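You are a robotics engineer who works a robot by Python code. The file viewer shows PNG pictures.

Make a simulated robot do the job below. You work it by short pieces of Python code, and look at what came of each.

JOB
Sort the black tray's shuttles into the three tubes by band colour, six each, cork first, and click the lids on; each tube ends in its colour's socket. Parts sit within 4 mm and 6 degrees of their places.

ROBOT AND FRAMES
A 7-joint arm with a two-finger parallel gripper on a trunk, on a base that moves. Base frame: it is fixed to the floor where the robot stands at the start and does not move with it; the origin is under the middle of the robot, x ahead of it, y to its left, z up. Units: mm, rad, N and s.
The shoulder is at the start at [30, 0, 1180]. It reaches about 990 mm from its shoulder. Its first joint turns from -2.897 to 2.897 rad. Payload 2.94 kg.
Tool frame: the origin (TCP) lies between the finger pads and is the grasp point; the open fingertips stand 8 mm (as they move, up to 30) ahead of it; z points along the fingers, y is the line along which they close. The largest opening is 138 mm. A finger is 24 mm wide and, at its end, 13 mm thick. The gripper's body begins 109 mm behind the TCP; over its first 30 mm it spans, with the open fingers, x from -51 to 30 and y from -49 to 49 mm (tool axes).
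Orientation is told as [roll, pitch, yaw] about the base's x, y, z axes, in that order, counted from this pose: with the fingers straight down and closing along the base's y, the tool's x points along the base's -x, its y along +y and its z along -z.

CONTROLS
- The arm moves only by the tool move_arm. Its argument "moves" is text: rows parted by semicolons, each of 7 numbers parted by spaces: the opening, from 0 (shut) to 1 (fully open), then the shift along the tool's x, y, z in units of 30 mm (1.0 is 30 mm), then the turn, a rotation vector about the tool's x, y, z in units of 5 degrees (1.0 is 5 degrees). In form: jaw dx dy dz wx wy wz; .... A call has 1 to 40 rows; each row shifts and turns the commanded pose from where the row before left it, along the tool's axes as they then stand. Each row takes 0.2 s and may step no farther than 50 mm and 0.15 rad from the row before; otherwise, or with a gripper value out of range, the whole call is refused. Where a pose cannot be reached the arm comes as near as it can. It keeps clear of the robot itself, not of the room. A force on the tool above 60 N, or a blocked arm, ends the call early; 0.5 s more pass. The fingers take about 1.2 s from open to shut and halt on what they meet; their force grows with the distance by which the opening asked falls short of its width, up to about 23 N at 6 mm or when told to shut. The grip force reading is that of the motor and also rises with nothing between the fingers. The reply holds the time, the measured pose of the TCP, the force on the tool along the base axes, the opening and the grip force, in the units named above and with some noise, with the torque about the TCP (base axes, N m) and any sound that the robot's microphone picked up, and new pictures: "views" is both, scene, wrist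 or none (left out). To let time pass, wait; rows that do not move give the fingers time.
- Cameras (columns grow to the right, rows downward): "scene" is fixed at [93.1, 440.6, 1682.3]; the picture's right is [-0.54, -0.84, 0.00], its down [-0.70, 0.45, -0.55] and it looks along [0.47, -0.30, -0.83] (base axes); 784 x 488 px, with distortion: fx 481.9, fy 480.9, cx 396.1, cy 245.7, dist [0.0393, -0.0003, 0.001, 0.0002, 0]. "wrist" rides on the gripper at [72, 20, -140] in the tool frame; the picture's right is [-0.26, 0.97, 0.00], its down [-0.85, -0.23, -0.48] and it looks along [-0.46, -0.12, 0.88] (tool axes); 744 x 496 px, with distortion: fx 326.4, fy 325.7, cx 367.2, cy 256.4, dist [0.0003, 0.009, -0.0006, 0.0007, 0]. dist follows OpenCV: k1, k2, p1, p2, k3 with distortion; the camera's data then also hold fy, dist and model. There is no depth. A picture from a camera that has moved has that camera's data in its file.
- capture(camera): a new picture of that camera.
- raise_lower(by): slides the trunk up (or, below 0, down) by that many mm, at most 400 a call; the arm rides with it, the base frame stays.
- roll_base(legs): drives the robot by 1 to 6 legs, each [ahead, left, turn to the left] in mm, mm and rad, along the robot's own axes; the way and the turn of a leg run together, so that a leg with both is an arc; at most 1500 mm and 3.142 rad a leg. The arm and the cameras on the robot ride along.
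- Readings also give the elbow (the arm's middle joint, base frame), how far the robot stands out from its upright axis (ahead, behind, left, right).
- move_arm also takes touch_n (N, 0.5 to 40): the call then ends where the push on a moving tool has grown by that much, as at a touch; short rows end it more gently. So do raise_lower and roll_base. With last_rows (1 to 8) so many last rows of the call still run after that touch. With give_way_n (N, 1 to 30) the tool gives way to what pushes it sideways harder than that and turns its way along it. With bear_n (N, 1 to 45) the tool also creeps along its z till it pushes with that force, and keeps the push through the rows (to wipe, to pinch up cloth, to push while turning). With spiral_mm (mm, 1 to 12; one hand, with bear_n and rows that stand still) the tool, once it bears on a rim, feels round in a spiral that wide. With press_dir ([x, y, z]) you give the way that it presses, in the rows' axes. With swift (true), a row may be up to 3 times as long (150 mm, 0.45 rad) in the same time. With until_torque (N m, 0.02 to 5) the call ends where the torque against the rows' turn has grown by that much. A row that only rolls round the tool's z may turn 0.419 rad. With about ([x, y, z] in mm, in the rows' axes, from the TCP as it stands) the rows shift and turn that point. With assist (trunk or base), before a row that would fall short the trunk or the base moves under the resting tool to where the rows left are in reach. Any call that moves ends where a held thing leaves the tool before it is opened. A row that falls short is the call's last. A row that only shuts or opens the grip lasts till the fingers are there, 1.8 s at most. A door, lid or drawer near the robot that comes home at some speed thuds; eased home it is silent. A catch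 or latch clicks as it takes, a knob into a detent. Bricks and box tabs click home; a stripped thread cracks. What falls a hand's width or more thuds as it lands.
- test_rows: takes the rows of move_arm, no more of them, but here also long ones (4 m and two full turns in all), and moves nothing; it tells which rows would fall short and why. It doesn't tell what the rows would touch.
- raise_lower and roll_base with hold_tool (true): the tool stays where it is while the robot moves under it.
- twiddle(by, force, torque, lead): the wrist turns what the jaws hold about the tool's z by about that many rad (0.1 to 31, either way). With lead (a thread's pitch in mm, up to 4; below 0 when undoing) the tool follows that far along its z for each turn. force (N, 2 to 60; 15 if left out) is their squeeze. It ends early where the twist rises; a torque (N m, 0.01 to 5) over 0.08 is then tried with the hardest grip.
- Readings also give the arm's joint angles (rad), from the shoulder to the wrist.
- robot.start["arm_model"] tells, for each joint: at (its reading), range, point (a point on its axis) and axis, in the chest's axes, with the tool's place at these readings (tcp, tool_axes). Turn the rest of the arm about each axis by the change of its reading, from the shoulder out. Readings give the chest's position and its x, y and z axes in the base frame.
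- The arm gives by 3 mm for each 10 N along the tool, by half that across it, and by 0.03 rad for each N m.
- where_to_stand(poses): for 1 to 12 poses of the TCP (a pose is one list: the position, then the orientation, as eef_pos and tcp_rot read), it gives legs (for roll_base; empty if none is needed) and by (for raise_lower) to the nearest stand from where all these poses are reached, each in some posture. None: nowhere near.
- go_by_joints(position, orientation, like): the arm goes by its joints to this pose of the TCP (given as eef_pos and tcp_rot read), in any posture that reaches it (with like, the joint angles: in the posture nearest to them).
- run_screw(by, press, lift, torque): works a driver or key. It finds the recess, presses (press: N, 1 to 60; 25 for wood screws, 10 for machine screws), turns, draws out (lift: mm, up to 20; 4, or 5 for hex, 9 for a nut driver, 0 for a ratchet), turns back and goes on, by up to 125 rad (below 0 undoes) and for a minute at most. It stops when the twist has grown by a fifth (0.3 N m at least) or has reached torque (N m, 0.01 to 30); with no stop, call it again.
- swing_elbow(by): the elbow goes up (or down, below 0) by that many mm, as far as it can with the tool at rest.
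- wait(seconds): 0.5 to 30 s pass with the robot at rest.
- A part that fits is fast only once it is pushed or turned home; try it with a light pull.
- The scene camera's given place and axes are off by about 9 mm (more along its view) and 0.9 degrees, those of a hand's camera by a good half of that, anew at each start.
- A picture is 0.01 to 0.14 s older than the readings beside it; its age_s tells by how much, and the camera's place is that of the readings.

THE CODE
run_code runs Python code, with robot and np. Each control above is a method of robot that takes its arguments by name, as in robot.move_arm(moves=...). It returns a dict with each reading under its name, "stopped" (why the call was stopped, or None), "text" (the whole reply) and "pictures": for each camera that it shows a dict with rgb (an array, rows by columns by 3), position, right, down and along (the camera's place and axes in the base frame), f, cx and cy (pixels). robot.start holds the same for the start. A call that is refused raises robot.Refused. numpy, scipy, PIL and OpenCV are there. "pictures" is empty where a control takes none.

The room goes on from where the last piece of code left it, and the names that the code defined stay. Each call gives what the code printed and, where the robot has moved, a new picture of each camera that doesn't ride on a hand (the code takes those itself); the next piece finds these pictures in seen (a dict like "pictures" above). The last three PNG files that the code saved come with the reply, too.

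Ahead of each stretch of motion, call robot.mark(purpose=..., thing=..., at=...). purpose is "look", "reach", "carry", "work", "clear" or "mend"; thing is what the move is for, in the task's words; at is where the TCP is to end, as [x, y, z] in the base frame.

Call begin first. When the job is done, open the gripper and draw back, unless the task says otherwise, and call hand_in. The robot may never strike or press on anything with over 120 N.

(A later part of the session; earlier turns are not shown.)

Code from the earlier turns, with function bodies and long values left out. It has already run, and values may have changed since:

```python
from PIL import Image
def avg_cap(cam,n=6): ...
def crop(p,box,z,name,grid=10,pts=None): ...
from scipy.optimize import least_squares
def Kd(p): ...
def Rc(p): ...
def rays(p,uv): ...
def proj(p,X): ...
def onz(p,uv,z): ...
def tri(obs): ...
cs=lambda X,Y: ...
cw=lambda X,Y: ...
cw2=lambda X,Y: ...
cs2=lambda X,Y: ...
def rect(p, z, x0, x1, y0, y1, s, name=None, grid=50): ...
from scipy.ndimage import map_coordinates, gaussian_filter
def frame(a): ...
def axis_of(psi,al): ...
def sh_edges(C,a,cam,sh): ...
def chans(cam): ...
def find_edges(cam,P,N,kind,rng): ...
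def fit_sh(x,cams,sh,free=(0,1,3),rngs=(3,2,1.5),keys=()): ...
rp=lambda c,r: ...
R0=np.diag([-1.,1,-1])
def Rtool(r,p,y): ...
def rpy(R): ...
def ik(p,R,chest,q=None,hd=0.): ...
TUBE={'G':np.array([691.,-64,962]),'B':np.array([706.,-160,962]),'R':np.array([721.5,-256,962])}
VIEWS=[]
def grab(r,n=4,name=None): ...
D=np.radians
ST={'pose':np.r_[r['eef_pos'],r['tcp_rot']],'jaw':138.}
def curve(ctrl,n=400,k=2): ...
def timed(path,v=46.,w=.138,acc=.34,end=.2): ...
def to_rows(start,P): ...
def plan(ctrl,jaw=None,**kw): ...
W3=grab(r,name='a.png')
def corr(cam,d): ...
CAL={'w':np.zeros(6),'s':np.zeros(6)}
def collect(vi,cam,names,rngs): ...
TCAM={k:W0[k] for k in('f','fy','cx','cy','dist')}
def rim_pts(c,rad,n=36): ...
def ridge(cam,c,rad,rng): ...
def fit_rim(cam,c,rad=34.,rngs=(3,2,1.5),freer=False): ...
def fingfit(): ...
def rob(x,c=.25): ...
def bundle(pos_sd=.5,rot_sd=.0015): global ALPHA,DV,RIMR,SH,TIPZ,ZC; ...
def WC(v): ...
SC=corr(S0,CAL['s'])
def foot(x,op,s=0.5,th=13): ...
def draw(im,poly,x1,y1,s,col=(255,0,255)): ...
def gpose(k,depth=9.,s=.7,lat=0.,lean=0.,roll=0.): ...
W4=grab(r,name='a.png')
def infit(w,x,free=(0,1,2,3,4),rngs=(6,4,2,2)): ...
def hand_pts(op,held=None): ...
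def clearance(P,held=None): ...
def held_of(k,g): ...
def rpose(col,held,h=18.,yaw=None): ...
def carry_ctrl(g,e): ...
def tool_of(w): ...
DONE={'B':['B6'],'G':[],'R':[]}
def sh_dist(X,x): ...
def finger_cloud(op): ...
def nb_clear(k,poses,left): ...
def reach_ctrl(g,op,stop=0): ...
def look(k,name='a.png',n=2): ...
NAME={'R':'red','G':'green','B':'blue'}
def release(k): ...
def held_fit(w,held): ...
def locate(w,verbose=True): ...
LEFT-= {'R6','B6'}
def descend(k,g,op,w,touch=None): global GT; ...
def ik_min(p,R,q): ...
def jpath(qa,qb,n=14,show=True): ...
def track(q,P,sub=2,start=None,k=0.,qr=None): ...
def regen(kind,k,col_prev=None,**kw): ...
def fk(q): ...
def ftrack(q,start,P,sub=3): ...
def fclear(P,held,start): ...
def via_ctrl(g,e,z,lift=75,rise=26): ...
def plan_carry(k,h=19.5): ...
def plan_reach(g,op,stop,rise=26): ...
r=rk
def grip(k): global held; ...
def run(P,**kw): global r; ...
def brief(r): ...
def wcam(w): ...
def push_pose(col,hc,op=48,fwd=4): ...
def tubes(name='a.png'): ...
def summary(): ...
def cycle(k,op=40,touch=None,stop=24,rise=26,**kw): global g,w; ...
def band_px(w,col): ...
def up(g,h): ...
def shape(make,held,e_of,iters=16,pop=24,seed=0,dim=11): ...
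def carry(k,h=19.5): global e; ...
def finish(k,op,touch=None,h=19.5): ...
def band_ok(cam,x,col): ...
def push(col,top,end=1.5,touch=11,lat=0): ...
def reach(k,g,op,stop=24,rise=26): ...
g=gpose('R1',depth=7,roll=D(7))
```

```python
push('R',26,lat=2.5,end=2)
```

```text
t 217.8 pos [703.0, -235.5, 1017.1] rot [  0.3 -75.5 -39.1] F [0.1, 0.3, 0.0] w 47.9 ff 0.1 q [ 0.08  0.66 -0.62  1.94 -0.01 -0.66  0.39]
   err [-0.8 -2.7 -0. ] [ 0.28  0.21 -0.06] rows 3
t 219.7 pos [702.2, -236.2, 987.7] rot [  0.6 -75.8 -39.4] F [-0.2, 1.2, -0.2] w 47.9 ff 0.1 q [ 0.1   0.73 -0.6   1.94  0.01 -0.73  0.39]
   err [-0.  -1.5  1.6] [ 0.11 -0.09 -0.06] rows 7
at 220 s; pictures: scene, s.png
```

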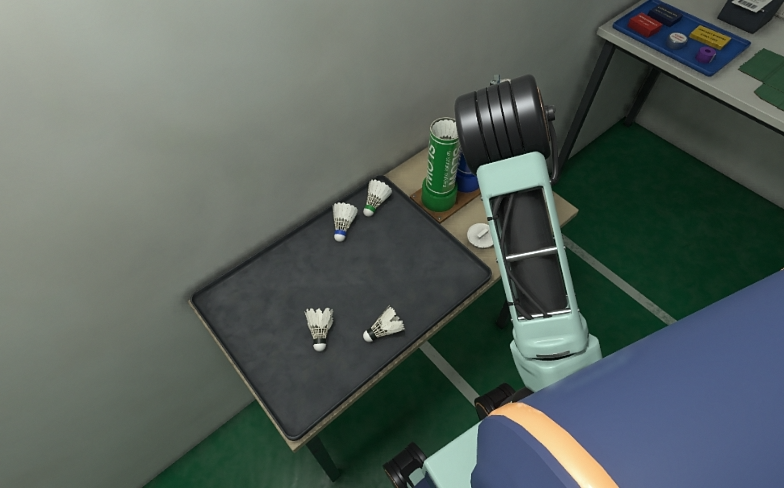

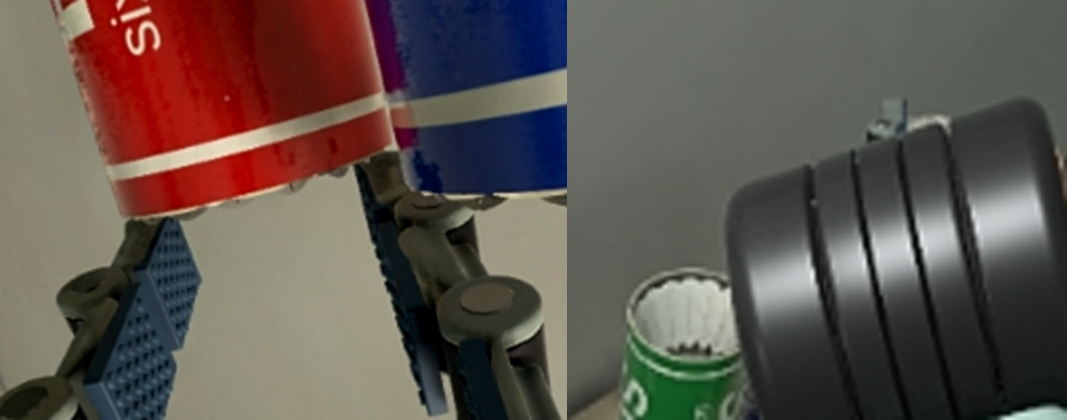

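```python
g=gpose('B1',depth=7.2,roll=D(6)); w=reach('B1',g,40,stop=26); finish('B1',40,h=21)
```

```text
shape cost 8.43 rows 21 end q [-0.25  0.91 -0.37  1.42  0.51  0.84  0.4 ] minq2 0.31 maxq4 1.95 max|q5| 0.51
B1 {'wall': 28.6, 'tube': 0.1, 'z': 752.0} ('G3', np.float64(62.0)) every row is in reach [ 1. 16. 42. 44. 74. 97. 90.]
t 224.3 pos [713.2, 204.2, 786.1] rot [  5.9  -0.1 -41.1] F [0.4, 0.2, 1.0] w 41.0 ff 0.1 q [-0.23  0.91 -0.34  1.42  0.48  0.83  0.42]
   err [ 0.4 -0.7  0.8] [-0.11  0.02  0.02] rows 21
look B1 [ 0.4 -2.1] 0.1 rms 0.22 n 45
Traceback (most recent call last):
  File "code58", line 34, in finish
    descend(k,g,op,w,touch=touch); grip(k); off,tilt,er=carry(k,h)
    ~~~~~~~^^^^^^^^^^^^^^^^^^^^^^
  File "code27", line 4, in descend
    p,R=locate(w); off=(p-ST['pose'][:3])*.65+(np.array(r['eef_pos'])-ST['pose'][:3])*.35
        ~~~~~~^^^
  File "code26", line 11, in locate
    o=least_squares(res,np.zeros(6),x_scale='jac'); c=corr(cam,o.x)
  File "code26", line 10, in res
    c=corr(cam,z); return np.r_[np.concatenate([rob(((proj(c,sh_edges(SHU[k][:3],axis_of(*SHU[k][3:]),c,SH)[0])-q)*n).sum(1)*wt*.4) for k,q,n,wt in ob]),z[:3]/3*.5,z[3:]/.004*.5]
                                ~~~~~~~~~~~~~~^^^^^^^^^^^^^^^^^^^^^^^^^^^^^^^^^^^^^^^^^^^^^^^^^^^^^^^^^^^^^^^^^^^^^^^^^^^^^^^^^^^^^^^^^^^^^^^^^^^^^^^^^^
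ValueError: need at least one array to concatenate
at 224 s; pictures: scene, a.png
```

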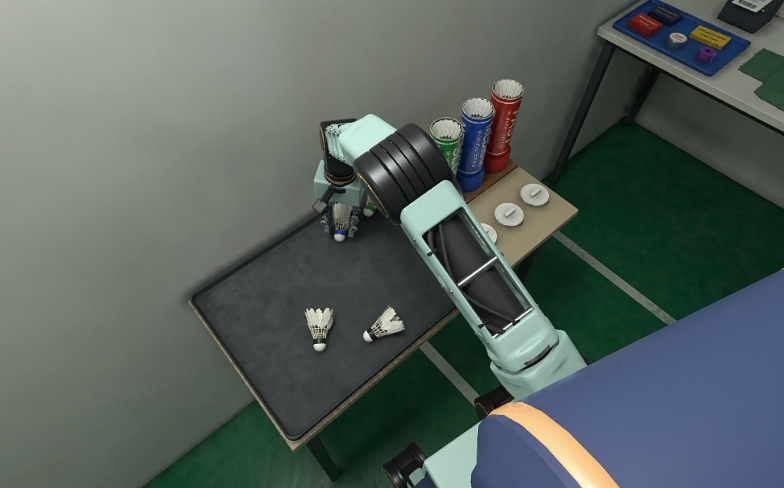

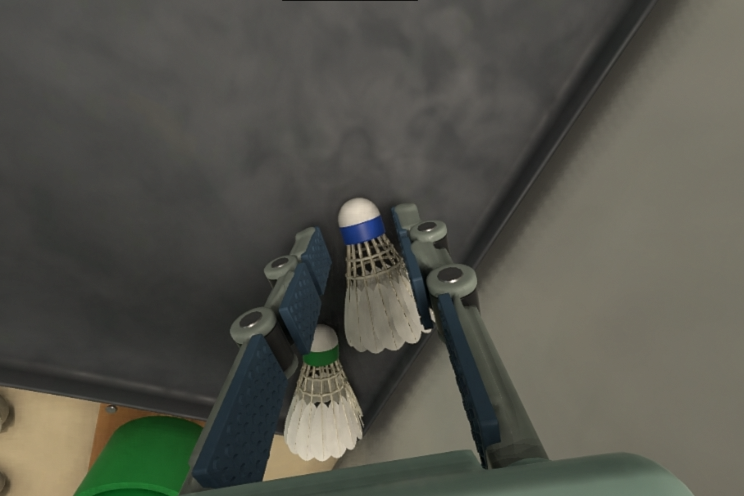

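```python
def band_ok(cam,x,col):
    a=axis_of(*x[3:]); v=cam['position']-x[:3]; w=v-a*(a@v); w/=np.linalg.norm(w)
    u=proj(cam,x[:3]+a*5.5+w*13)[0]; H,W=cam['rgb'].shape[:2]
    if not(8<u[0]<W-8 and 8<u[1]<H-8) or (x[:3]-cam['position'])@cam['along']<0: return False
    c=cam['rgb'][int(round(u[1])),int(round(u[0]))].astype(int); i='RGB'.index(col); o=np.delete(c,i).max()
    return c[i]>1.3*o+4 or c[i]-o>22
finish('B1',40,h=21)
```

```text
locate ['B1'] true-read [-0.2  1.8 -0.9] [ 0.04  0.01 -0.  ] true-cmd [ 1.6 -1.  -0.6] rms 0.08
t 225.3 pos [714.3, 205.7, 760.8] rot [  6.   -0.1 -41.1] F [-1.1, 0.3, -0.6] w 41.0 ff 0.0 q [-0.22  0.95 -0.32  1.41  0.49  0.79  0.41]
   err [ 0.9 -2.2  1.3] [-0.03 -0.05  0.02] rows 3
t 226.5 pos [714.2, 205.7, 760.8] rot [  6.   -0.1 -41.1] F [0.4, 0.0, -0.6] w 25.6 ff 22.5 q [-0.22  0.95 -0.32  1.41  0.49  0.79  0.41]
   err [ 0.8 -2.2  1.3] [-0.03 -0.05  0.02] rows 1
held [ 0.7  0.  23. ] -> [ 2.  0. 23.] [-0.2 12.9] 0.17
shape cost 8.52 rows 17 end q [-0.14  0.63 -0.73  2.17 -0.07 -0.85  0.46] minq2 0.29 maxq4 2.17 max|q5| 0.49
{'wall': 20.6, 'tube': 8.0, 'z': 723.4} every row is in reach
wall along [21. 22. 27. 37. 51. 67. 77. 81. 83. 82. 82. 82. 85. 90.]
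t 230.3 pos [684.6, -143.8, 995.4] rot [ -0.2 -75.8 -30.3] F [0.9, 0.1, -0.3] w 25.6 ff 22.0 q [-0.1   0.62 -0.7   2.17 -0.08 -0.85  0.43]
   err [-0.8 -2.4 -0.1] [-0.06  0.01  0.22] rows 17
over tube [-0.8 -2.3 20.9] band moved px 2.8 671 804 elbow [343.3, 177.8, 1338.3]
t 231.3 pos [684.8, -143.9, 995.9] rot [ -0.2 -75.8 -30.4] F [0.8, -1.0, 0.0] w 78.6 ff 0.0 q [-0.1   0.62 -0.7   2.17 -0.08 -0.85  0.43]
   err [-0.6 -2.5  0.4] [-0.05 -0.    0.16] rows 1
at 231 s; pictures: scene, s.png
```

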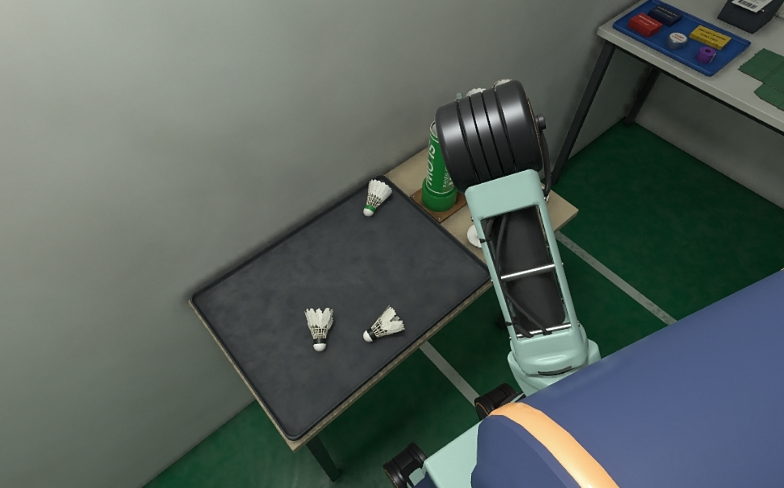

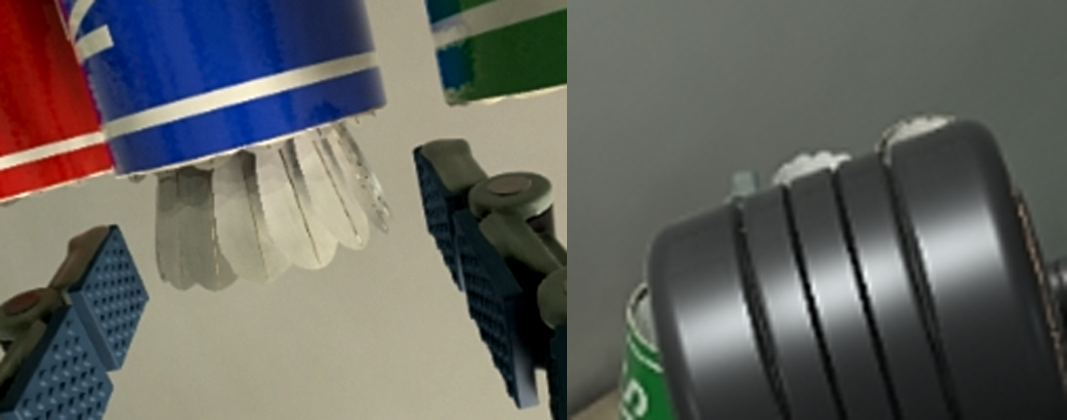

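```python
push('B',30,lat=-1,end=2,touch=12)
```

```text
t 232.6 pos [686.7, -142.0, 1024.0] rot [ -0.3 -75.7 -30.2] F [0.4, 0.3, -0.3] w 47.4 ff 0.0 q [-0.12  0.54 -0.72  2.16 -0.1  -0.78  0.41]
   err [ 0.5 -1.9  1.6] [-0.02  0.11  0.22] rows 3
t 234.6 pos [686.5, -141.9, 987.9] rot [ -0.3 -75.7 -30.3] F [0.5, -0.3, -0.2] w 47.4 ff 0.0 q [-0.09  0.64 -0.68  2.16 -0.06 -0.87  0.42]
   err [-0.2 -2.6  0.5] [-0.02  0.11  0.1 ] rows 8
at 235 s; pictures: scene, s.png
```

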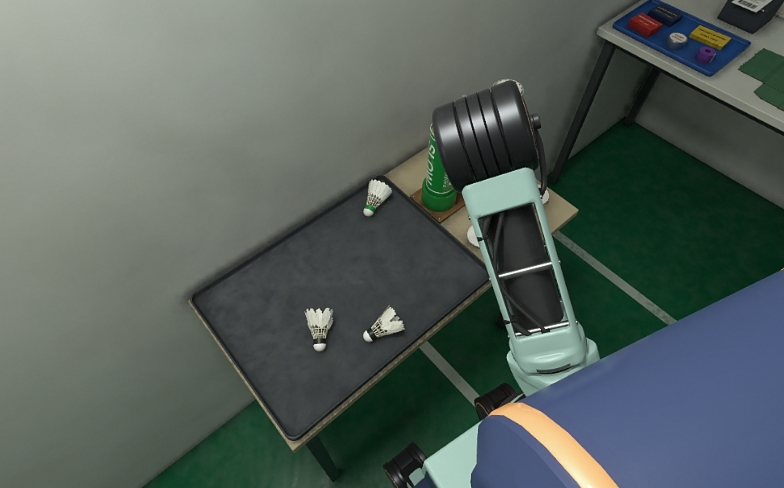

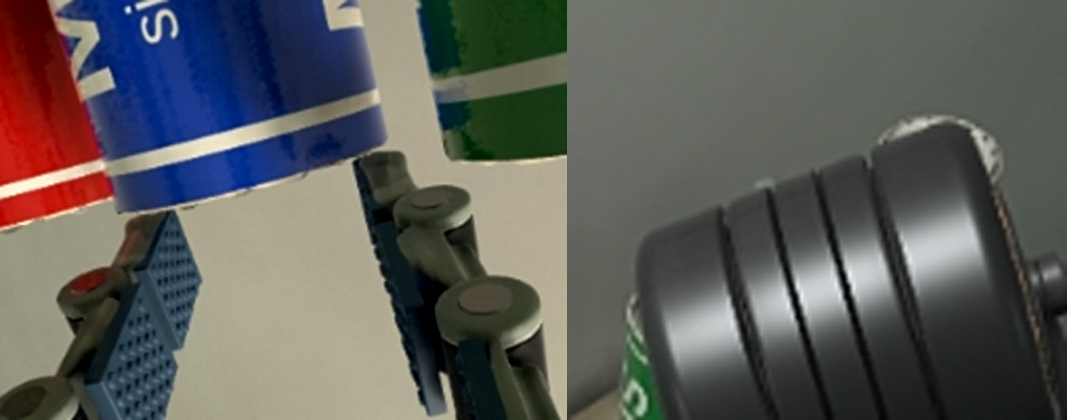

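```python
g=gpose('G3',depth=6.8,roll=D(8)); w=reach('G3',g,40,stop=26); finish('G3',40,h=20.5)
```

```text
shape cost 8.78 rows 20 end q [ 0.04  0.93 -0.18  1.33  0.33  0.81  0.65] minq2 0.23 maxq4 2.17 max|q5| 0.33
G3 {'wall': 27.9, 'tube': 1.4, 'z': 751.2} ('K2', np.float64(189.3)) every row is in reach [ 2. 17. 43. 75. 78. 72. 61.]
t 239.1 pos [739.0, 106.2, 786.7] rot [  8.    0.2 -57.5] F [0.7, -0.4, -0.1] w 40.1 ff 0.1 q [ 0.07  0.93 -0.14  1.32  0.28  0.81  0.67]
   err [ 0.8 -3.3  1.2] [ 0.16  0.07 -0.06] rows 20
look G3 [-1.8 -1.7] 0.2 rms 0.21 n 46
locate ['G3'] true-read [ 1.8  1.6 -0.3] [ 0.03 -0.03  0.01] true-cmd [ 2.3 -2.6  1.9] rms 0.08
t 240.2 pos [740.4, 111.9, 759.4] rot [  8.    0.2 -57.5] F [0.6, -0.9, 0.0] w 40.1 ff 0.1 q [ 0.07  0.98 -0.13  1.32  0.29  0.76  0.67]
   err [ 0.9 -2.3  1.3] [ 0.16  0.07 -0.06] rows 3
t 241.3 pos [740.4, 111.9, 759.3] rot [  8.    0.2 -57.5] F [0.1, 0.7, 0.7] w 26.0 ff 22.4 q [ 0.07  0.98 -0.13  1.32  0.29  0.76  0.67]
   err [ 0.9 -2.3  1.2] [ 0.2   0.11 -0.  ] rows 1
held [ 0.7  0.  23.4] -> [-0.6  0.  23.4] [ 1.1 12.6] 0.35
shape cost 7.45 rows 18 end q [ 0.33  0.42 -0.09  2.35 -0.09 -0.96  0.07] minq2 0.23 maxq4 2.35 max|q5| 0.29
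{'wall': 18.6, 'tube': 6.7, 'z': 721.4} every row is in reach
wall along [19. 21. 26. 36. 50. 58. 58. 57. 54. 51. 48. 46. 47. 51.]
t 245.3 pos [669.2, -53.7, 992.9] rot [  0.  -75.5 -19.8] F [0.7, 0.3, 0.2] w 26.0 ff 22.2 q [ 0.38  0.42 -0.05  2.35 -0.1  -0.95  0.06]
   err [ 1.3 -3.9  0.2] [0.11 0.3  0.09] rows 18
over tube [ 1.3 -3.9 20.6] band moved px 0.6 848 792 elbow [275.4, 109.1, 1372.9]
t 246.3 pos [668.6, -52.6, 994.4] rot [ -0.1 -75.6 -19.7] F [-1.0, -0.4, -0.1] w 78.1 ff 0.1 q [ 0.38  0.42 -0.05  2.35 -0.1  -0.95  0.06]
   err [ 0.7 -2.8  1.7] [0.07 0.25 0.09] rows 1
at 246 s; pictures: scene, s.png
```

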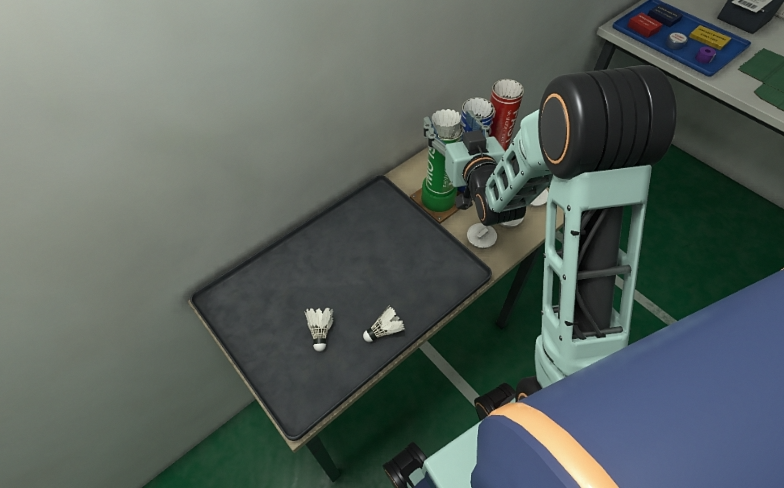

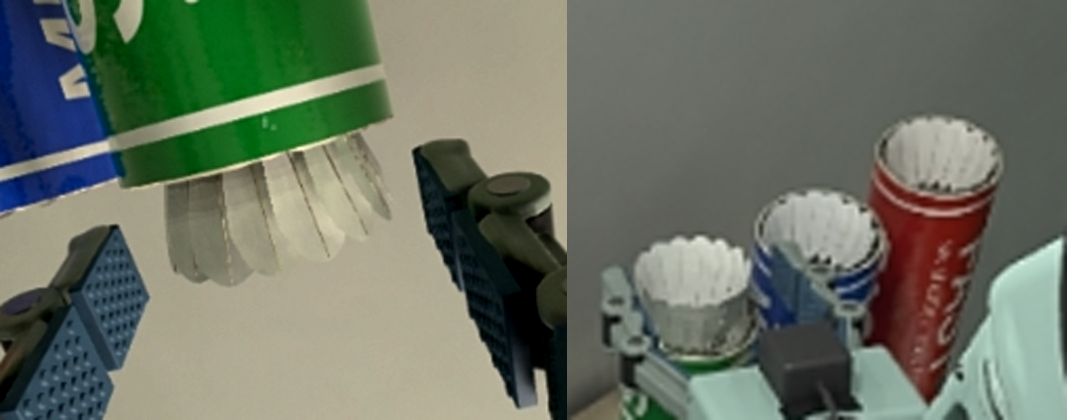

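```python
push('G',26,lat=-1,end=2.5,touch=12); print(DONE,LEFT,len(VIEWS))
for i,v in enumerate(VIEWS):
    u=proj(WC(v),[[540,-82,730],[556,-178,730],[571,-274,730]]); d=(np.array([540,-82,730])-v['position'])
    if 0<u[0,0]<744 and 0<u[0,1]<470 and d@v['along']>0: print(i,u.round().tolist(),np.linalg.norm(d).round(),v['position'].round())
crop(W4,(255,370,395,490),8,'a.png'); crop(W3,(250,310,400,490),6,'b.png')
```

```text
t 247.6 pos [669.2, -50.8, 1019.1] rot [ -0.6 -76.  -19.2] F [0.2, -1.0, 0.1] w 48.2 ff 0.0 q [ 0.37  0.35 -0.05  2.35 -0.1  -0.89  0.06]
   err [ 0.8 -2.3  2.1] [-0.21 -0.14  0.05] rows 3
t 249.4 pos [669.7, -48.6, 987.2] rot [ -0.2 -75.9 -19.7] F [0.3, 0.6, 0.6] w 48.2 ff 0.2 q [ 0.37  0.44 -0.05  2.35 -0.09 -0.98  0.05]
   err [ 1.  -1.   0.7] [-0.05 -0.01  0.04] rows 7
{'B': ['B6', 'B5', 'B3', 'B4', 'B2', 'B1'], 'G': ['G6', 'G4', 'G5', 'G1', 'G2', 'G3'], 'R': ['R6', 'R5', 'R4', 'R2', 'R3', 'R1']} {'K2', 'K1'} 22
0 [[421.0, 209.0], [364.0, 232.0], [311.0, 254.0]] 524.0 [ 345. -122. 1214.]
1 [[294.0, 187.0], [240.0, 212.0], [190.0, 235.0]] 516.0 [ 428.   55. 1214.]
2 [[275.0, 218.0], [208.0, 248.0], [146.0, 275.0]] 405.0 [ 428.   56. 1094.]
3 [[338.0, 359.0], [295.0, 415.0], [261.0, 460.0]] 327.0 [408. 112. 958.]
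4 [[325.0, 418.0], [278.0, 477.0], [240.0, 522.0]] 292.0 [411. 118. 899.]
5 [[306.0, 454.0], [278.0, 501.0], [254.0, 538.0]] 384.0 [407. 222. 924.]
10 [[240.0, 443.0], [228.0, 494.0], [218.0, 535.0]] 377.0 [505. 241. 921.]
11 [[222.0, 349.0], [185.0, 418.0], [155.0, 471.0]] 285.0 [502. 126. 921.]
15 [[215.0, 458.0], [232.0, 507.0], [244.0, 546.0]] 413.0 [620. 275. 922.]
16 [[83.0, 274.0], [49.0, 359.0], [21.0, 422.0]] 292.0 [587. 133. 922.]
21 [[2.0, 398.0], [42.0, 483.0], [68.0, 546.0]] 355.0 [698. 166. 928.]
at 249 s; pictures: scene, s.png, a.png, b.png
```

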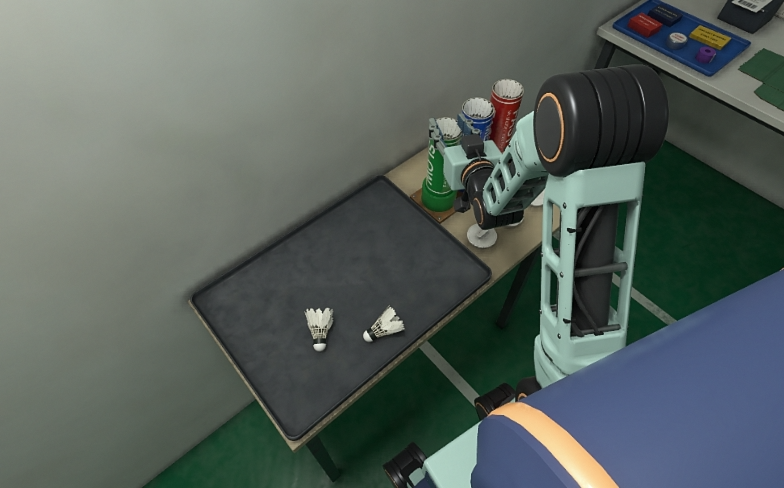

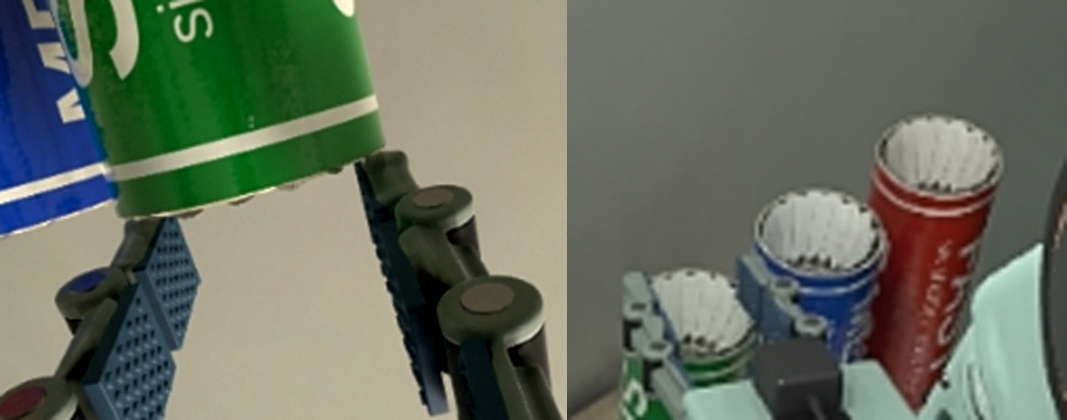

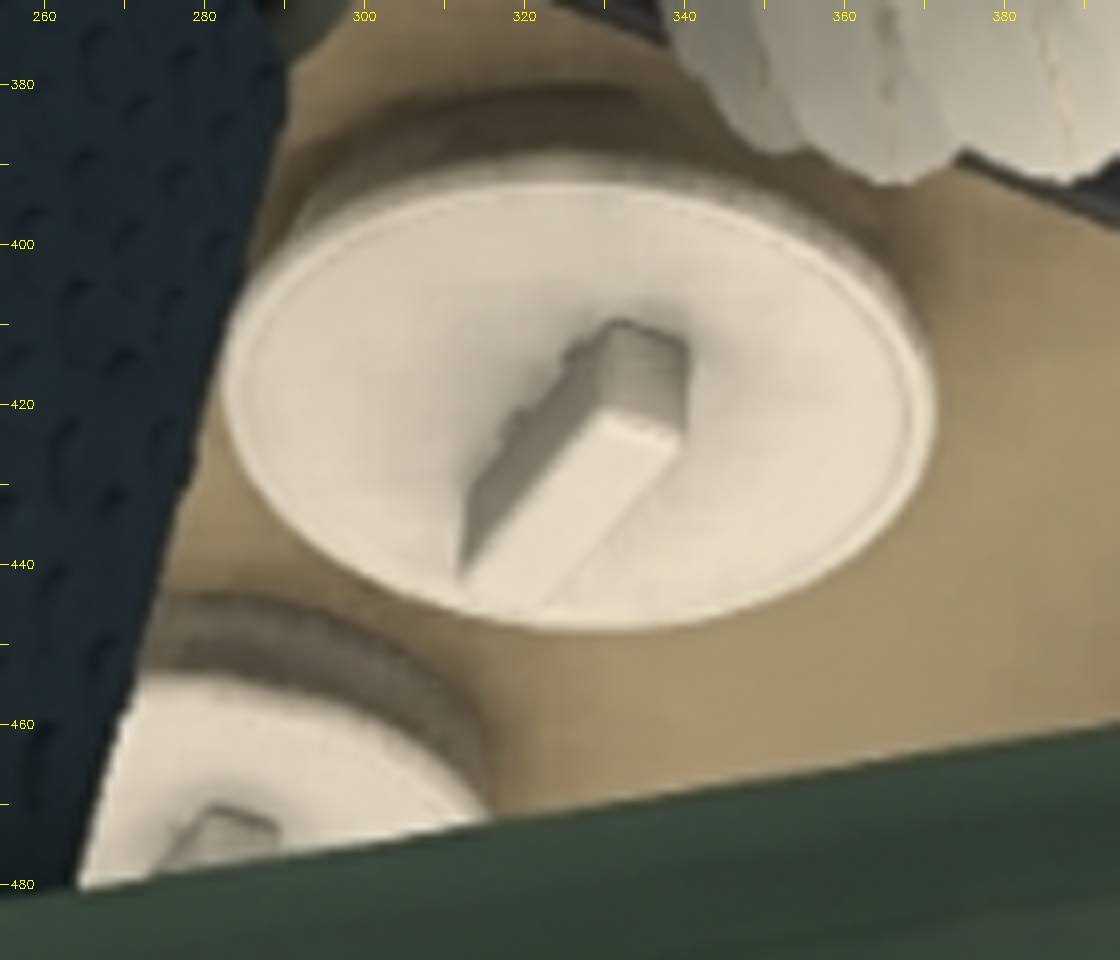

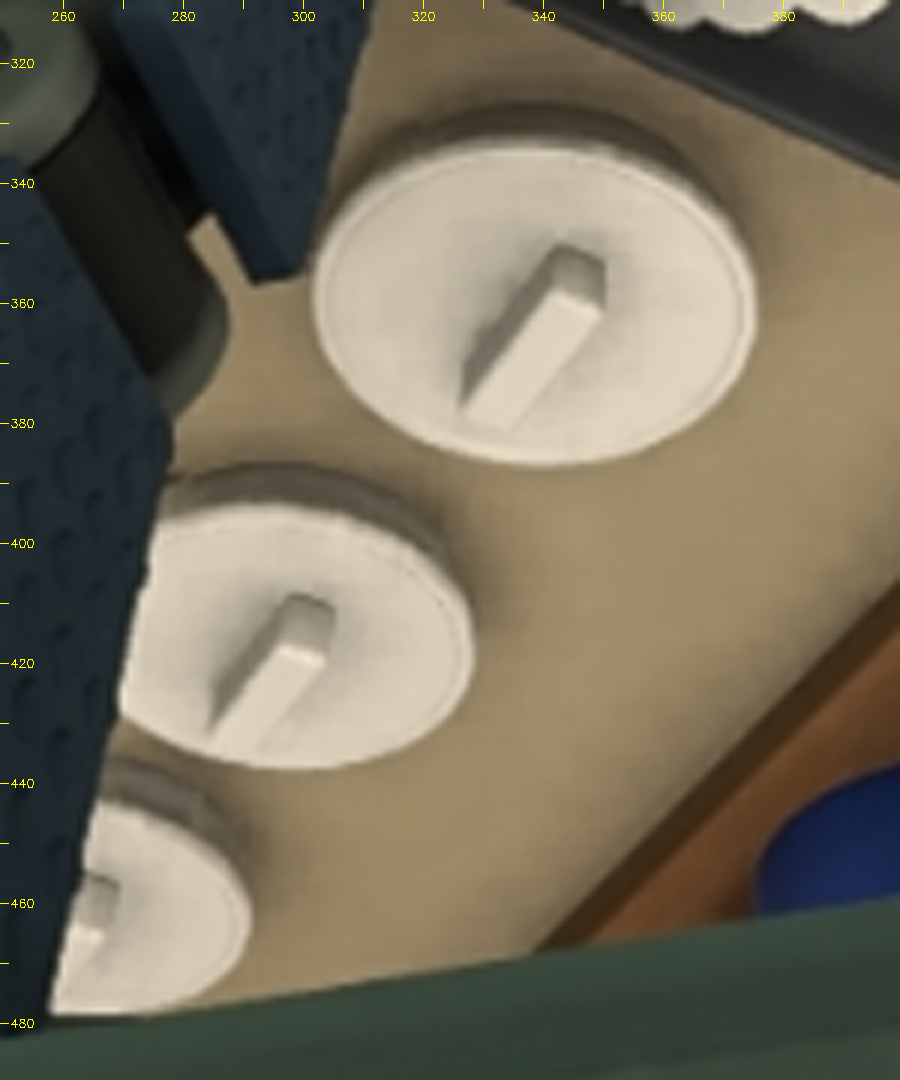

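```python
def circ_edges(cam,c,rad,rng,sign=-1,n=48,ch=2,thr=6):
    P,N=rim_pts(c,rad,n); uv=proj(cam,P); tg=np.roll(uv,-1,0)-np.roll(uv,1,0); m=np.c_[-tg[:,1],tg[:,0]]; m/=np.linalg.norm(m,axis=1)[:,None]
    m*=np.sign((m*(proj(cam,P+N)-uv)).sum(1))[:,None]
    g=chans(cam)[ch]; ts=np.arange(-rng,rng+.01,.1); out=uv.copy(); w=np.zeros(n); H,W=g.shape
    for i in range(n):
        q=uv[i]+ts[:,None]*m[i]
        if q.min()<2 or q[:,0].max()>W-3 or q[:,1].max()>H-3: continue
        x0,y0=np.maximum(q.min(0).astype(int)-4,0); x1,y1=q.max(0).astype(int)+6
        pr=map_coordinates(g[y0:y1,x0:x1],[q[:,1]-y0,q[:,0]-x0],order=3,mode='nearest'); d=sign*np.gradient(pr,.1); j=d.argmax()
        if 0<j<len(ts)-1 and d[j]>thr: out[i]=q[j]; w[i]=1
    return out,m,w
def far_only(cam,c,w,lim=.15):
    N=rim_pts(c,1,len(w))[1]; v=cam['position']-c; v/=np.linalg.norm(v); return w*(N@v<lim)
cams=[corr(WC(VIEWS[i]),DV[i]) for i in range(4)]+[WC(W4),WC(VIEWS[11]),SC]
LID={}
for k,c,use in(('G',[539,-82,731],[0,1,2,3,4,5,6]),('B',[554,-177,731],[0,1,2,3,5,6]),('R',[569,-273,731],[0,1,2,6])):
    z=np.r_[c,36.]
    for rng in(5,3,2):
        ob=[circ_edges(cams[i],z[:3],z[3],rng) for i in use]; ob=[(q,n,far_only(cams[i],z[:3],w)) for i,(q,n,w) in zip(use,ob)]
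        o=least_squares(lambda z:np.concatenate([((proj(cams[i],rim_pts(z[:3],z[3],48)[0])-q)*n).sum(1)*w for i,(q,n,w) in zip(use,ob)]),z,loss='soft_l1',f_scale=.3); z=o.x
    LID[k]=z[:3]; print(k,z.round(1),np.sqrt(np.mean(o.fun**2)).round(2))
c4=lambda X,Y:(255+X/8-.5,370+Y/8-.5); c3=lambda X,Y:(250+X/6-.5,310+Y/6-.5)
for nm,a,b in(('base near-left',c4(618,319),c3(565,245)),('base near-right',c4(688,347),c3(606,263)),('top near-left',c4(605,408),c3(557,287)),('top near-right',c4(683,436),c3(601,308)),('top far-left',c4(460,578),c3(463,410))):
    print(nm,tri([(cams[4],a),(cams[3],b)]),onz(cams[4],a,LID['G'][2]).round(1),onz(cams[4],a,LID['G'][2]+14).round(1))
print('plug bottom near edge',onz(cams[4],c4(570,86),720).round(1),onz(cams[3],c3(280,464),720).round(1))
ims=[rect(cams[0],LID['G'][2]+14,490,620,-330,-30,4,grid=20),rect(cams[2],LID['G'][2]+14,490,620,-330,-30,4,grid=20)]; Image.fromarray(np.vstack(ims)).save('a.png')
```

```text
G [540.7 -80.7 733.4  34.9] 0.23
B [ 555.3 -175.6  733.3   35. ] 0.29
R [ 570.3 -270.7  733.    35. ] 0.1
base near-left (array([533.72069428, -63.88134928, 735.35351328]), [0.1, 0.1]) [[535.  -66.1 733.4]] [[524.6 -50.  747.4]]
base near-right (array([540.5813515 , -62.16553193, 736.07817498]), [0.1, 0.1]) [[542.7 -65.2 733.4]] [[531.6 -49.1 747.4]]
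top near-left (array([532.26311096, -62.61610589, 745.77318577]), [0.1, 0.1]) [[542.1 -77.7 733.4]] [[531.  -60.5 747.4]]
top near-right (array([540.62427144, -62.4145836 , 744.96876017]), [0.3, 0.3]) [[550.6 -76.3 733.4]] [[538.8 -59.3 747.4]]
top far-left (array([537.58083476, -93.23415961, 744.8474769 ]), [0.0, 0.0]) [[ 547.  -109.4  733.4]] [[535.5 -89.5 747.4]]
plug bottom near edge [[520.6 -56.7 720. ]] [[ 536.  -149.4  720. ]]
at 249 s; pictures: a.png
```

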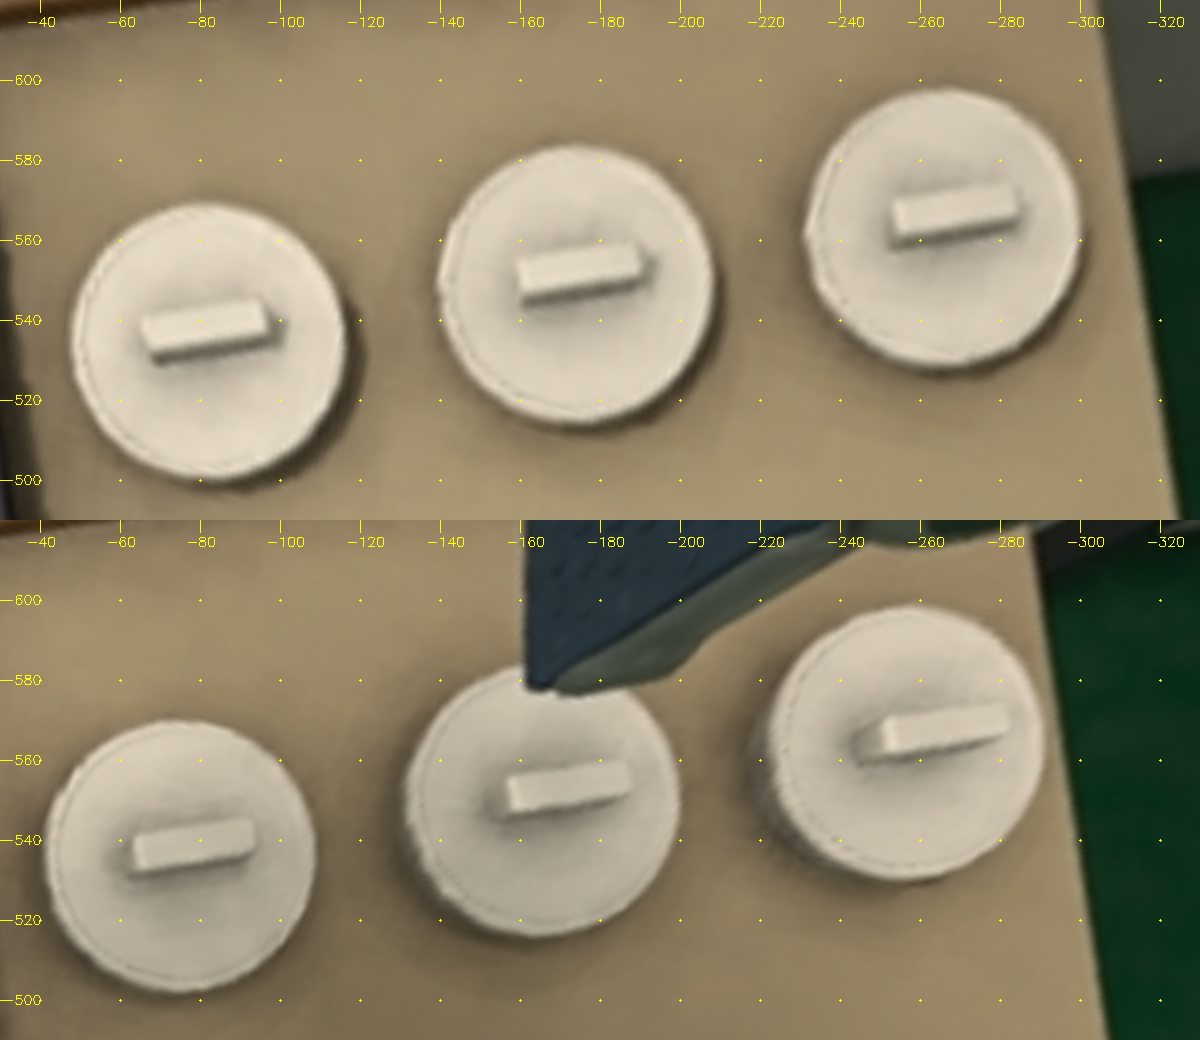

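```python
YL=D(-81.1)
def lid_pose(k,h=0): return np.r_[LID[k][:2],733.3+30+h,0,0,YL]
gl=lid_pose('R'); gi=gl.copy(); gi[:2]-=[35,-270]; e=ST['pose'].copy()
def mk(z):
    c=via_ctrl(gi,e,z,lift=135)[::-1]; return plan([np.r_[q,j] for q,j in zip(c,[48,44,30,26])]+[np.r_[up(gi,85),26]])
z,P=shape(mk,None,lambda z:(e,gi),dim=10); tb=fclear(P,None,np.r_[ST['pose'],ST['jaw']])[2][:len(P)+1]; print(clearance(P),tb.round(),robot.test_rows(moves=to_rows(ST['pose'],P))['text'])
assert tb[1:].min()>6
robot.mark(purpose='reach',thing='lid for the red tube',at=gl[:3].round(1).tolist())
run(P); p0=np.array(r['eef_pos']); c0=np.array(r['chest position']); h0=np.array(r['chest axes'])
r=robot.roll_base(legs=[[35,-270,0]]); brief(r); print(r['chest position'],r['chest axes'],r['robot x, y, heading'])
CH=np.array(r['chest position']); w=avg_cap('wrist',4); Image.fromarray(w['rgb']).save('a.png'); print(ST['pose'],p0,c0)
```

```text
shape cost 5.74 rows 17 end q [ 0.23  0.5  -0.21  1.92  0.15  0.73  0.9 ] minq2 0.19 maxq4 2.39 max|q5| 0.16
{'wall': 128.6, 'tube': 0.5, 'z': 818.3} [ 1. 10.  8. 17. 30. 45. 58. 68. 71. 66. 63. 63. 62. 62. 62. 62. 61. 61.] every row is in reach
t 253.1 pos [535.2, -1.4, 848.1] rot [ -0.1   0.  -81.1] F [-0.2, -0.2, -0.1] w 26.1 ff 0.0 q [ 0.27  0.5  -0.16  1.92  0.11  0.73  0.92]
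   err [-0.1 -0.7 -0.2] [-0.01  0.06 -0.03] rows 17
t 256.1 pos [569.6, -268.5, 847.4] rot [  0.1   0.  -81.1] F [0.1, 0.6, -1.3] w 26.1 ff 0.0 q [ 0.27  0.5  -0.15  1.92  0.11  0.72  0.92]
[117.6, -91.0, 1059.4] [[1.0, 0.0, 0.0002], [0.0, 1.0, -0.0001], [-0.0002, 0.0001, 1.0]] [117.8, -89.8, 0.002]
[535.27019289  -0.69376386 848.3          0.           0.          -1.41546202] [535.2  -1.4 848.1] [  82.6  175.9 1060.1]
at 256 s; pictures: scene, a.png
```

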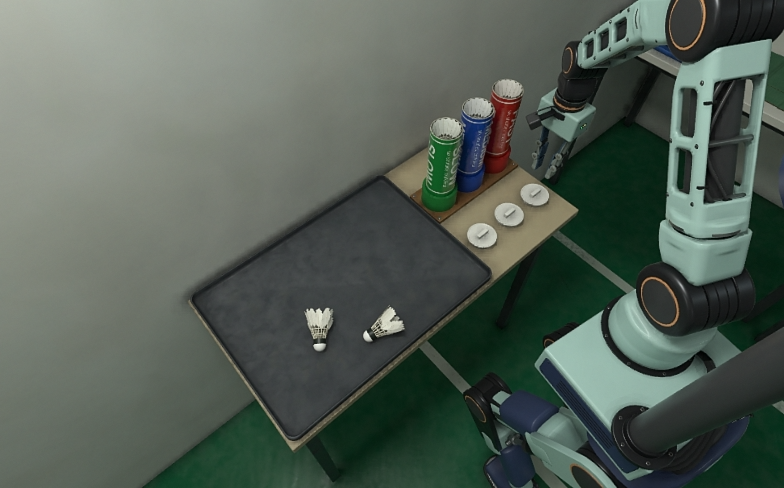

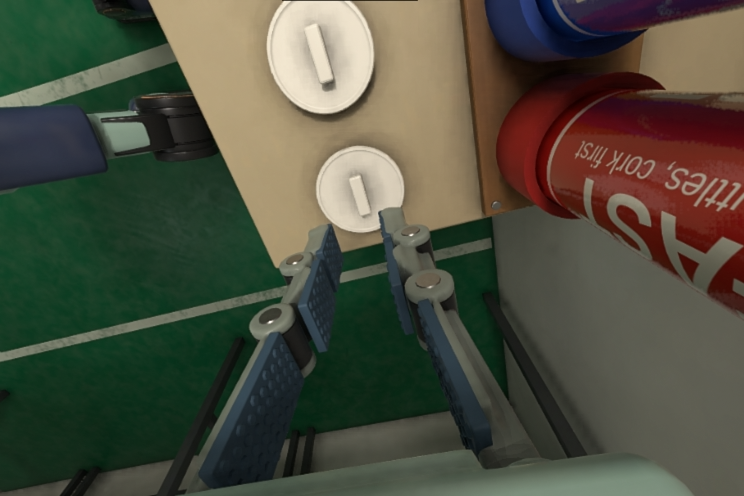

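```python
ST['pose']=np.r_[569.7,-267.8,847.6,0,0,D(-81.1)]
def tcam(w):
    t=corr(TCAM,CAL['w']); t['rgb']=w['rgb']; return t
def fit_lid_tool(w,c0,rad=35.,freez=False,rngs=(8,4,2),mask=None):
    """lid's top circle in a frame that is the tool's, laid with z up (x=-tool x)"""
    t=tcam(w); cam=dict(t); cam['position']=R0@t['position']
    for k in('right','down','along'): cam[k]=R0@t[k]
    z=np.array(R0@c0,float)
    for rng in rngs:
        q,n,wt=circ_edges(cam,z,rad,rng,n=72)
        if mask is not None: wt=wt*mask(q)
        o=least_squares(lambda y:((proj(cam,rim_pts(np.r_[y[:2],y[2] if freez else z[2]],rad,72)[0])-q)*n).sum(1)*wt,z,loss='cauchy',f_scale=.3); z=np.r_[o.x[:2],o.x[2] if freez else z[2]]
    return R0@z,(np.abs(o.fun[wt>0])<.5).sum(),cam
Rm=Rtool(*r['tcp_rot']); pm=np.array(r['eef_pos'])
for k in 'RB':
    c,n,_=fit_lid_tool(w,Rm.T@(LID[k]-pm),freez=True); c2,n2,_=fit_lid_tool(w,Rm.T@(LID[k]-pm)); print(k,c.round(1),n,(pm+Rm@c).round(1),(pm+Rm@c2).round(1),LID[k].round(1))
s=avg_cap('scene',8); sc=corr(s,CAL['s']); crop(s,(420,68,530,148),11,'a.png',grid=0,pts=np.vstack([proj(sc,rim_pts(TUBE[k],34.2,40)[0]) for k in 'GBR']))
for k in 'GBR': print(k,fit_rim(SC,TUBE[k],34.1)[0].round(1),TUBE[k].round(1))
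```

```text
R [ -1.   -1.7 114.6] 64 [ 568.1 -269.7  732.8] [ 568.2 -269.7  733. ] [ 570.3 -270.7  733. ]
B [ 94.4  -2.  115.6] 56 [ 553.2 -175.6  731.8] [ 553.5 -175.5  733.3] [ 555.3 -175.6  733.3]
G [687.1 -55.9 967. ] [689.3 -57.5 967. ]
B [ 702.1 -150.3  967. ] [ 704.2 -152.5  967. ]
R [ 716.6 -245.   967. ] [ 719.  -247.7  967. ]
at 256 s; pictures: a.png
```

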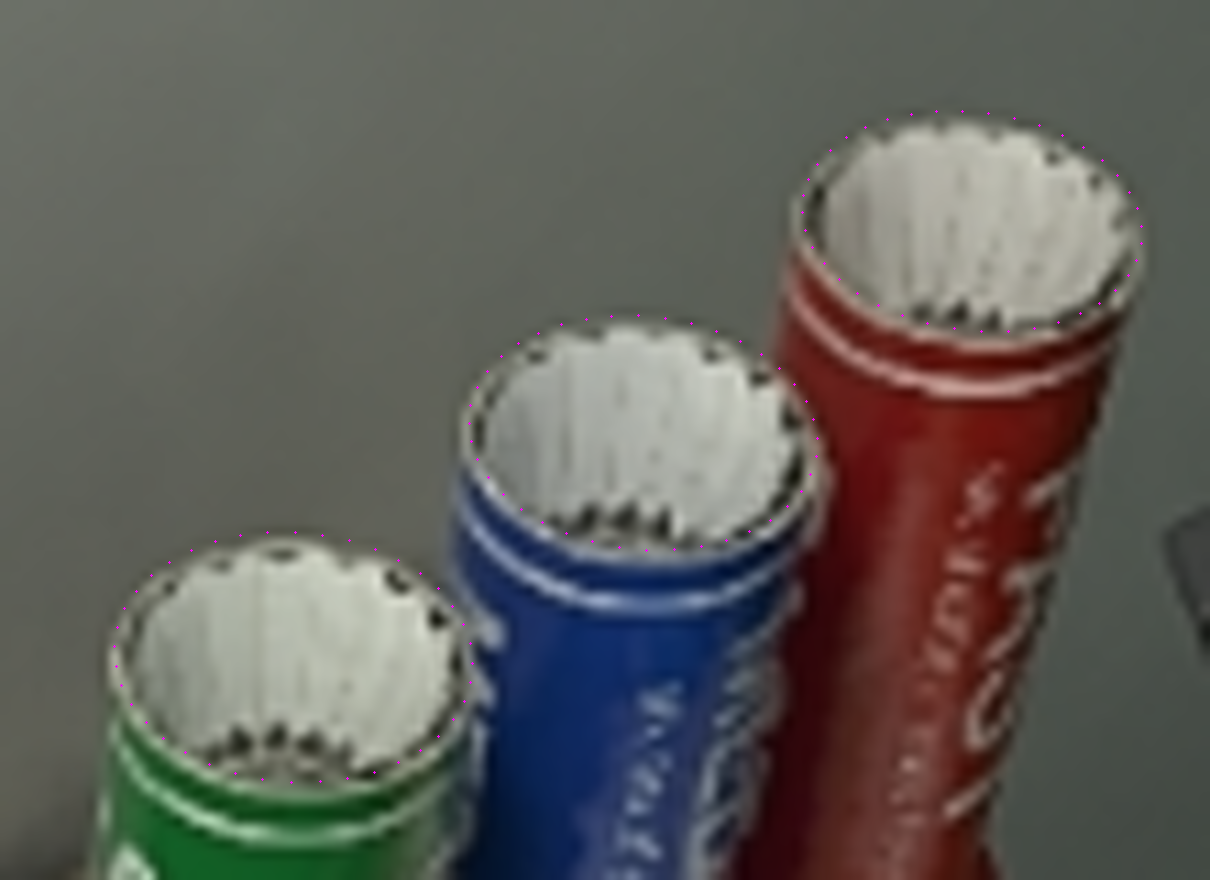

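```python
def lid_mask(q):
    # keep points that the fingers do not hide
    return ((q[:,1]<262-(q[:,0]-300)*.27-45)|(q[:,0]<285)&(q[:,1]<250)|(q[:,0]>412)&(q[:,1]<222)|((q[:,0]>345)&(q[:,0]<378)&(q[:,1]>270))).astype(float)
def take_lid(k,c):
    global LH
    Rm=Rtool(*ST['pose'][3:]); g=ST['pose'].copy(); g[:3]+=Rm@(c-[0,0,30])
    robot.mark(purpose='reach',thing=f'lid for the {NAME[k]} tube',at=g[:3].round(1).tolist())
    h=ST['pose'][2]-g[2]
    run(plan([np.r_[up(g,h*.6),22],np.r_[up(g,6),20]],v=35))
    run(plan([np.r_[up(g,-2.5),20]],v=2,acc=1,end=1),touch_n=2.5)
    print('touch z',r['eef_pos'][2])
    run([np.r_[ST['pose'],0]])
    w=avg_cap('wrist',4); LH,n,cam=fit_lid_tool(w,np.array([0,0,30.3]),rngs=(6,3,2)); L2,n2,_=fit_lid_tool(w,LH,freez=True,rngs=(2,2)); print('lid in tool',LH.round(2),n,L2.round(2),n2)
    crop(w,(260,150,470,330),5,'a.png',pts=proj(cam,rim_pts(R0@LH,35,72)[0])); return w
c,n,_=fit_lid_tool(w,Rm.T@(LID['R']-pm)); w=take_lid('R',c)
```

```text
t 257.5 pos [569.0, -271.3, 768.8] rot [ -0.1   0.  -81.1] F [-0.6, -0.4, 0.2] w 21.0 ff 0.0 q [ 0.3   0.67 -0.13  1.94  0.15  0.55  0.89]
   err [ 0.8 -2.3 -0.4] [-0.01  0.06 -0.03] rows 5
t 259.0 pos [569.1, -272.0, 763.7] rot [ -0.1   0.  -81.1] F [-0.7, 0.2, -0.2] w 21.0 ff 0.2 q [ 0.3   0.68 -0.13  1.94  0.15  0.54  0.88]
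   >> stopped in row 5: the force on the tool changed by as much as was asked; the commanded pose now lies on the row's line, as far along as the tool got
   err [ 0.9 -3.   3. ] [-0.01  0.06 -0.03] rows 5
touch z 763.7
t 259.8 pos [569.1, -270.7, 763.6] rot [ -0.1   0.  -81.1] F [0.9, -0.3, -0.2] w 9.9 ff 22.6 q [ 0.3   0.68 -0.13  1.94  0.15  0.54  0.89]
   err [ 0.9 -1.7 -0.1] [-0.01  0.06 -0.03] rows 1
lid in tool [ 0.64  0.11 30.3 ] 42 [ 0.55  0.1  30.74] 41
at 260 s; pictures: scene, a.png
```

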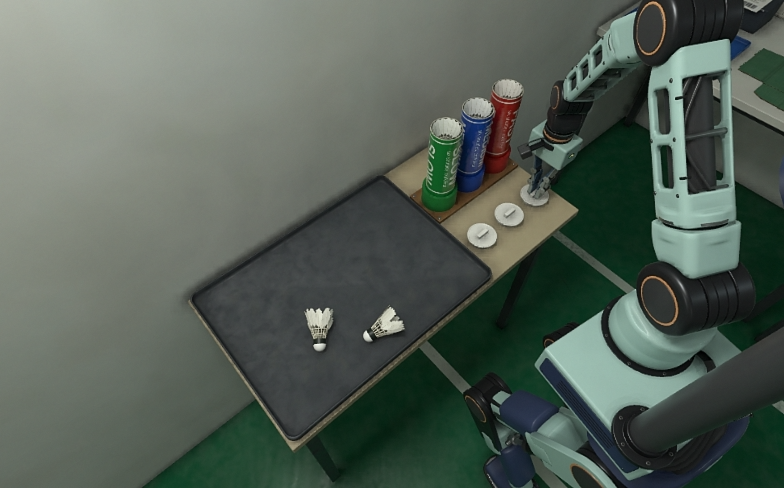

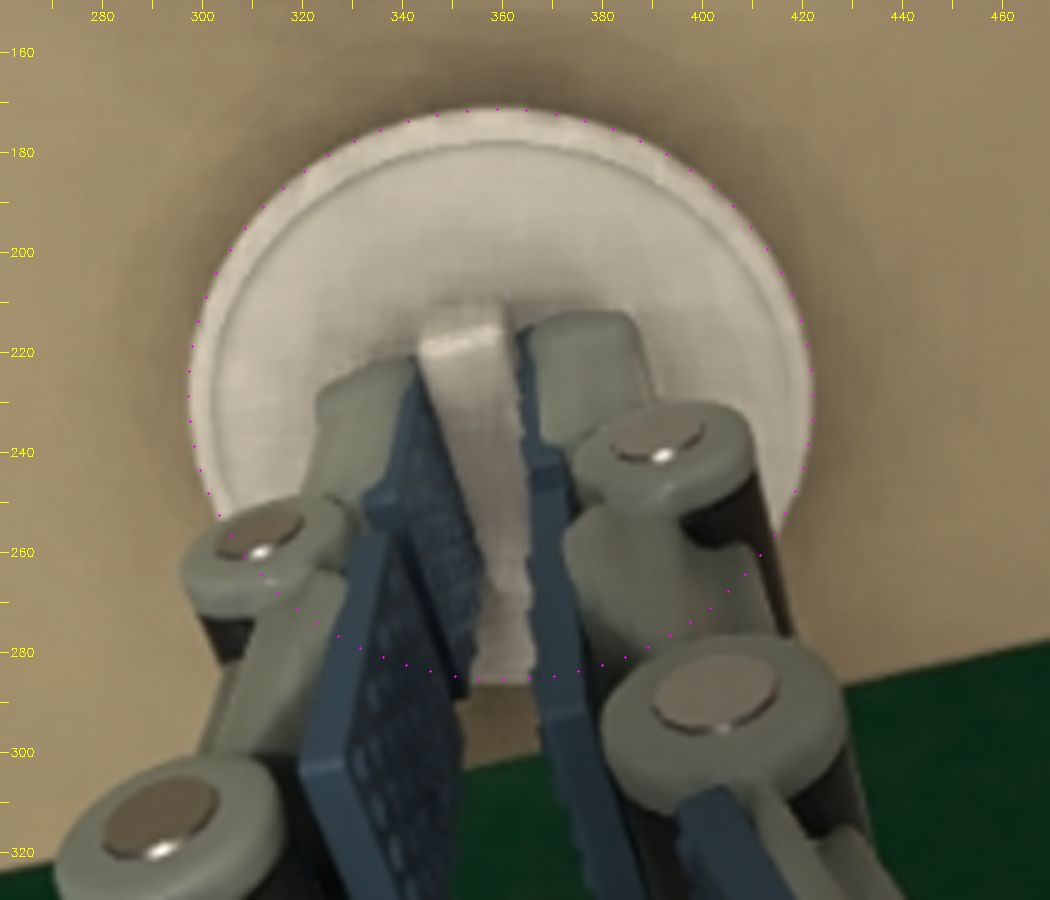

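```python
def lid_clear(P):
    Q=np.vstack([np.r_[ST['pose'],10],P]); Q=np.vstack([Q,(Q[1:]+Q[:-1])/2]); m=1e9
    for t in TUBE.values():
        dr=np.hypot(Q[:,0]-t[0],Q[:,1]-t[1])-70; dz=Q[:,2]-44-(t[2]+14)
        m=min(m,np.where((dr>0)&(dz>0),np.hypot(dr,dz),np.maximum(dr,dz)).min())
    return round(m,1)
def carry_lid(k,xy):
    g=ST['pose'].copy(); hv=np.r_[xy,967+44+36,g[3:]]; mid=lambda f,z:np.r_[g[:2]+(hv[:2]-g[:2])*f,z,g[3:]]
    P=plan([up(g,130),mid(.15,1060),mid(.85,1085),hv]); t=robot.test_rows(moves=to_rows(ST['pose'],P))['text']; print(clearance(P),lid_clear(P),t)
    assert lid_clear(P)>15 and t.startswith('every row')
    robot.mark(purpose='carry',thing=f'lid to the {NAME[k]} tube',at=[*np.round(xy,1).tolist(),1000.])
    run(P); w=avg_cap('wrist',5); Image.fromarray(w['rgb']).save('a.png'); return w
w=carry_lid('R',np.array([717.3,-245.5]))
```

```text
{'wall': 104.6, 'tube': 50.0, 'z': 733.7} 22.0 every row is in reach
t 262.7 pos [718.1, -246.5, 1047.2] rot [ -0.1   0.  -81.1] F [-0.3, 0.5, -0.7] w 9.9 ff 22.6 q [ 0.17  0.64 -0.18  1.07  0.1   1.45  1.09]
   err [ 0.8 -1.   0.2] [-0.01  0.06 -0.03] rows 12
at 263 s; pictures: scene, a.png
```

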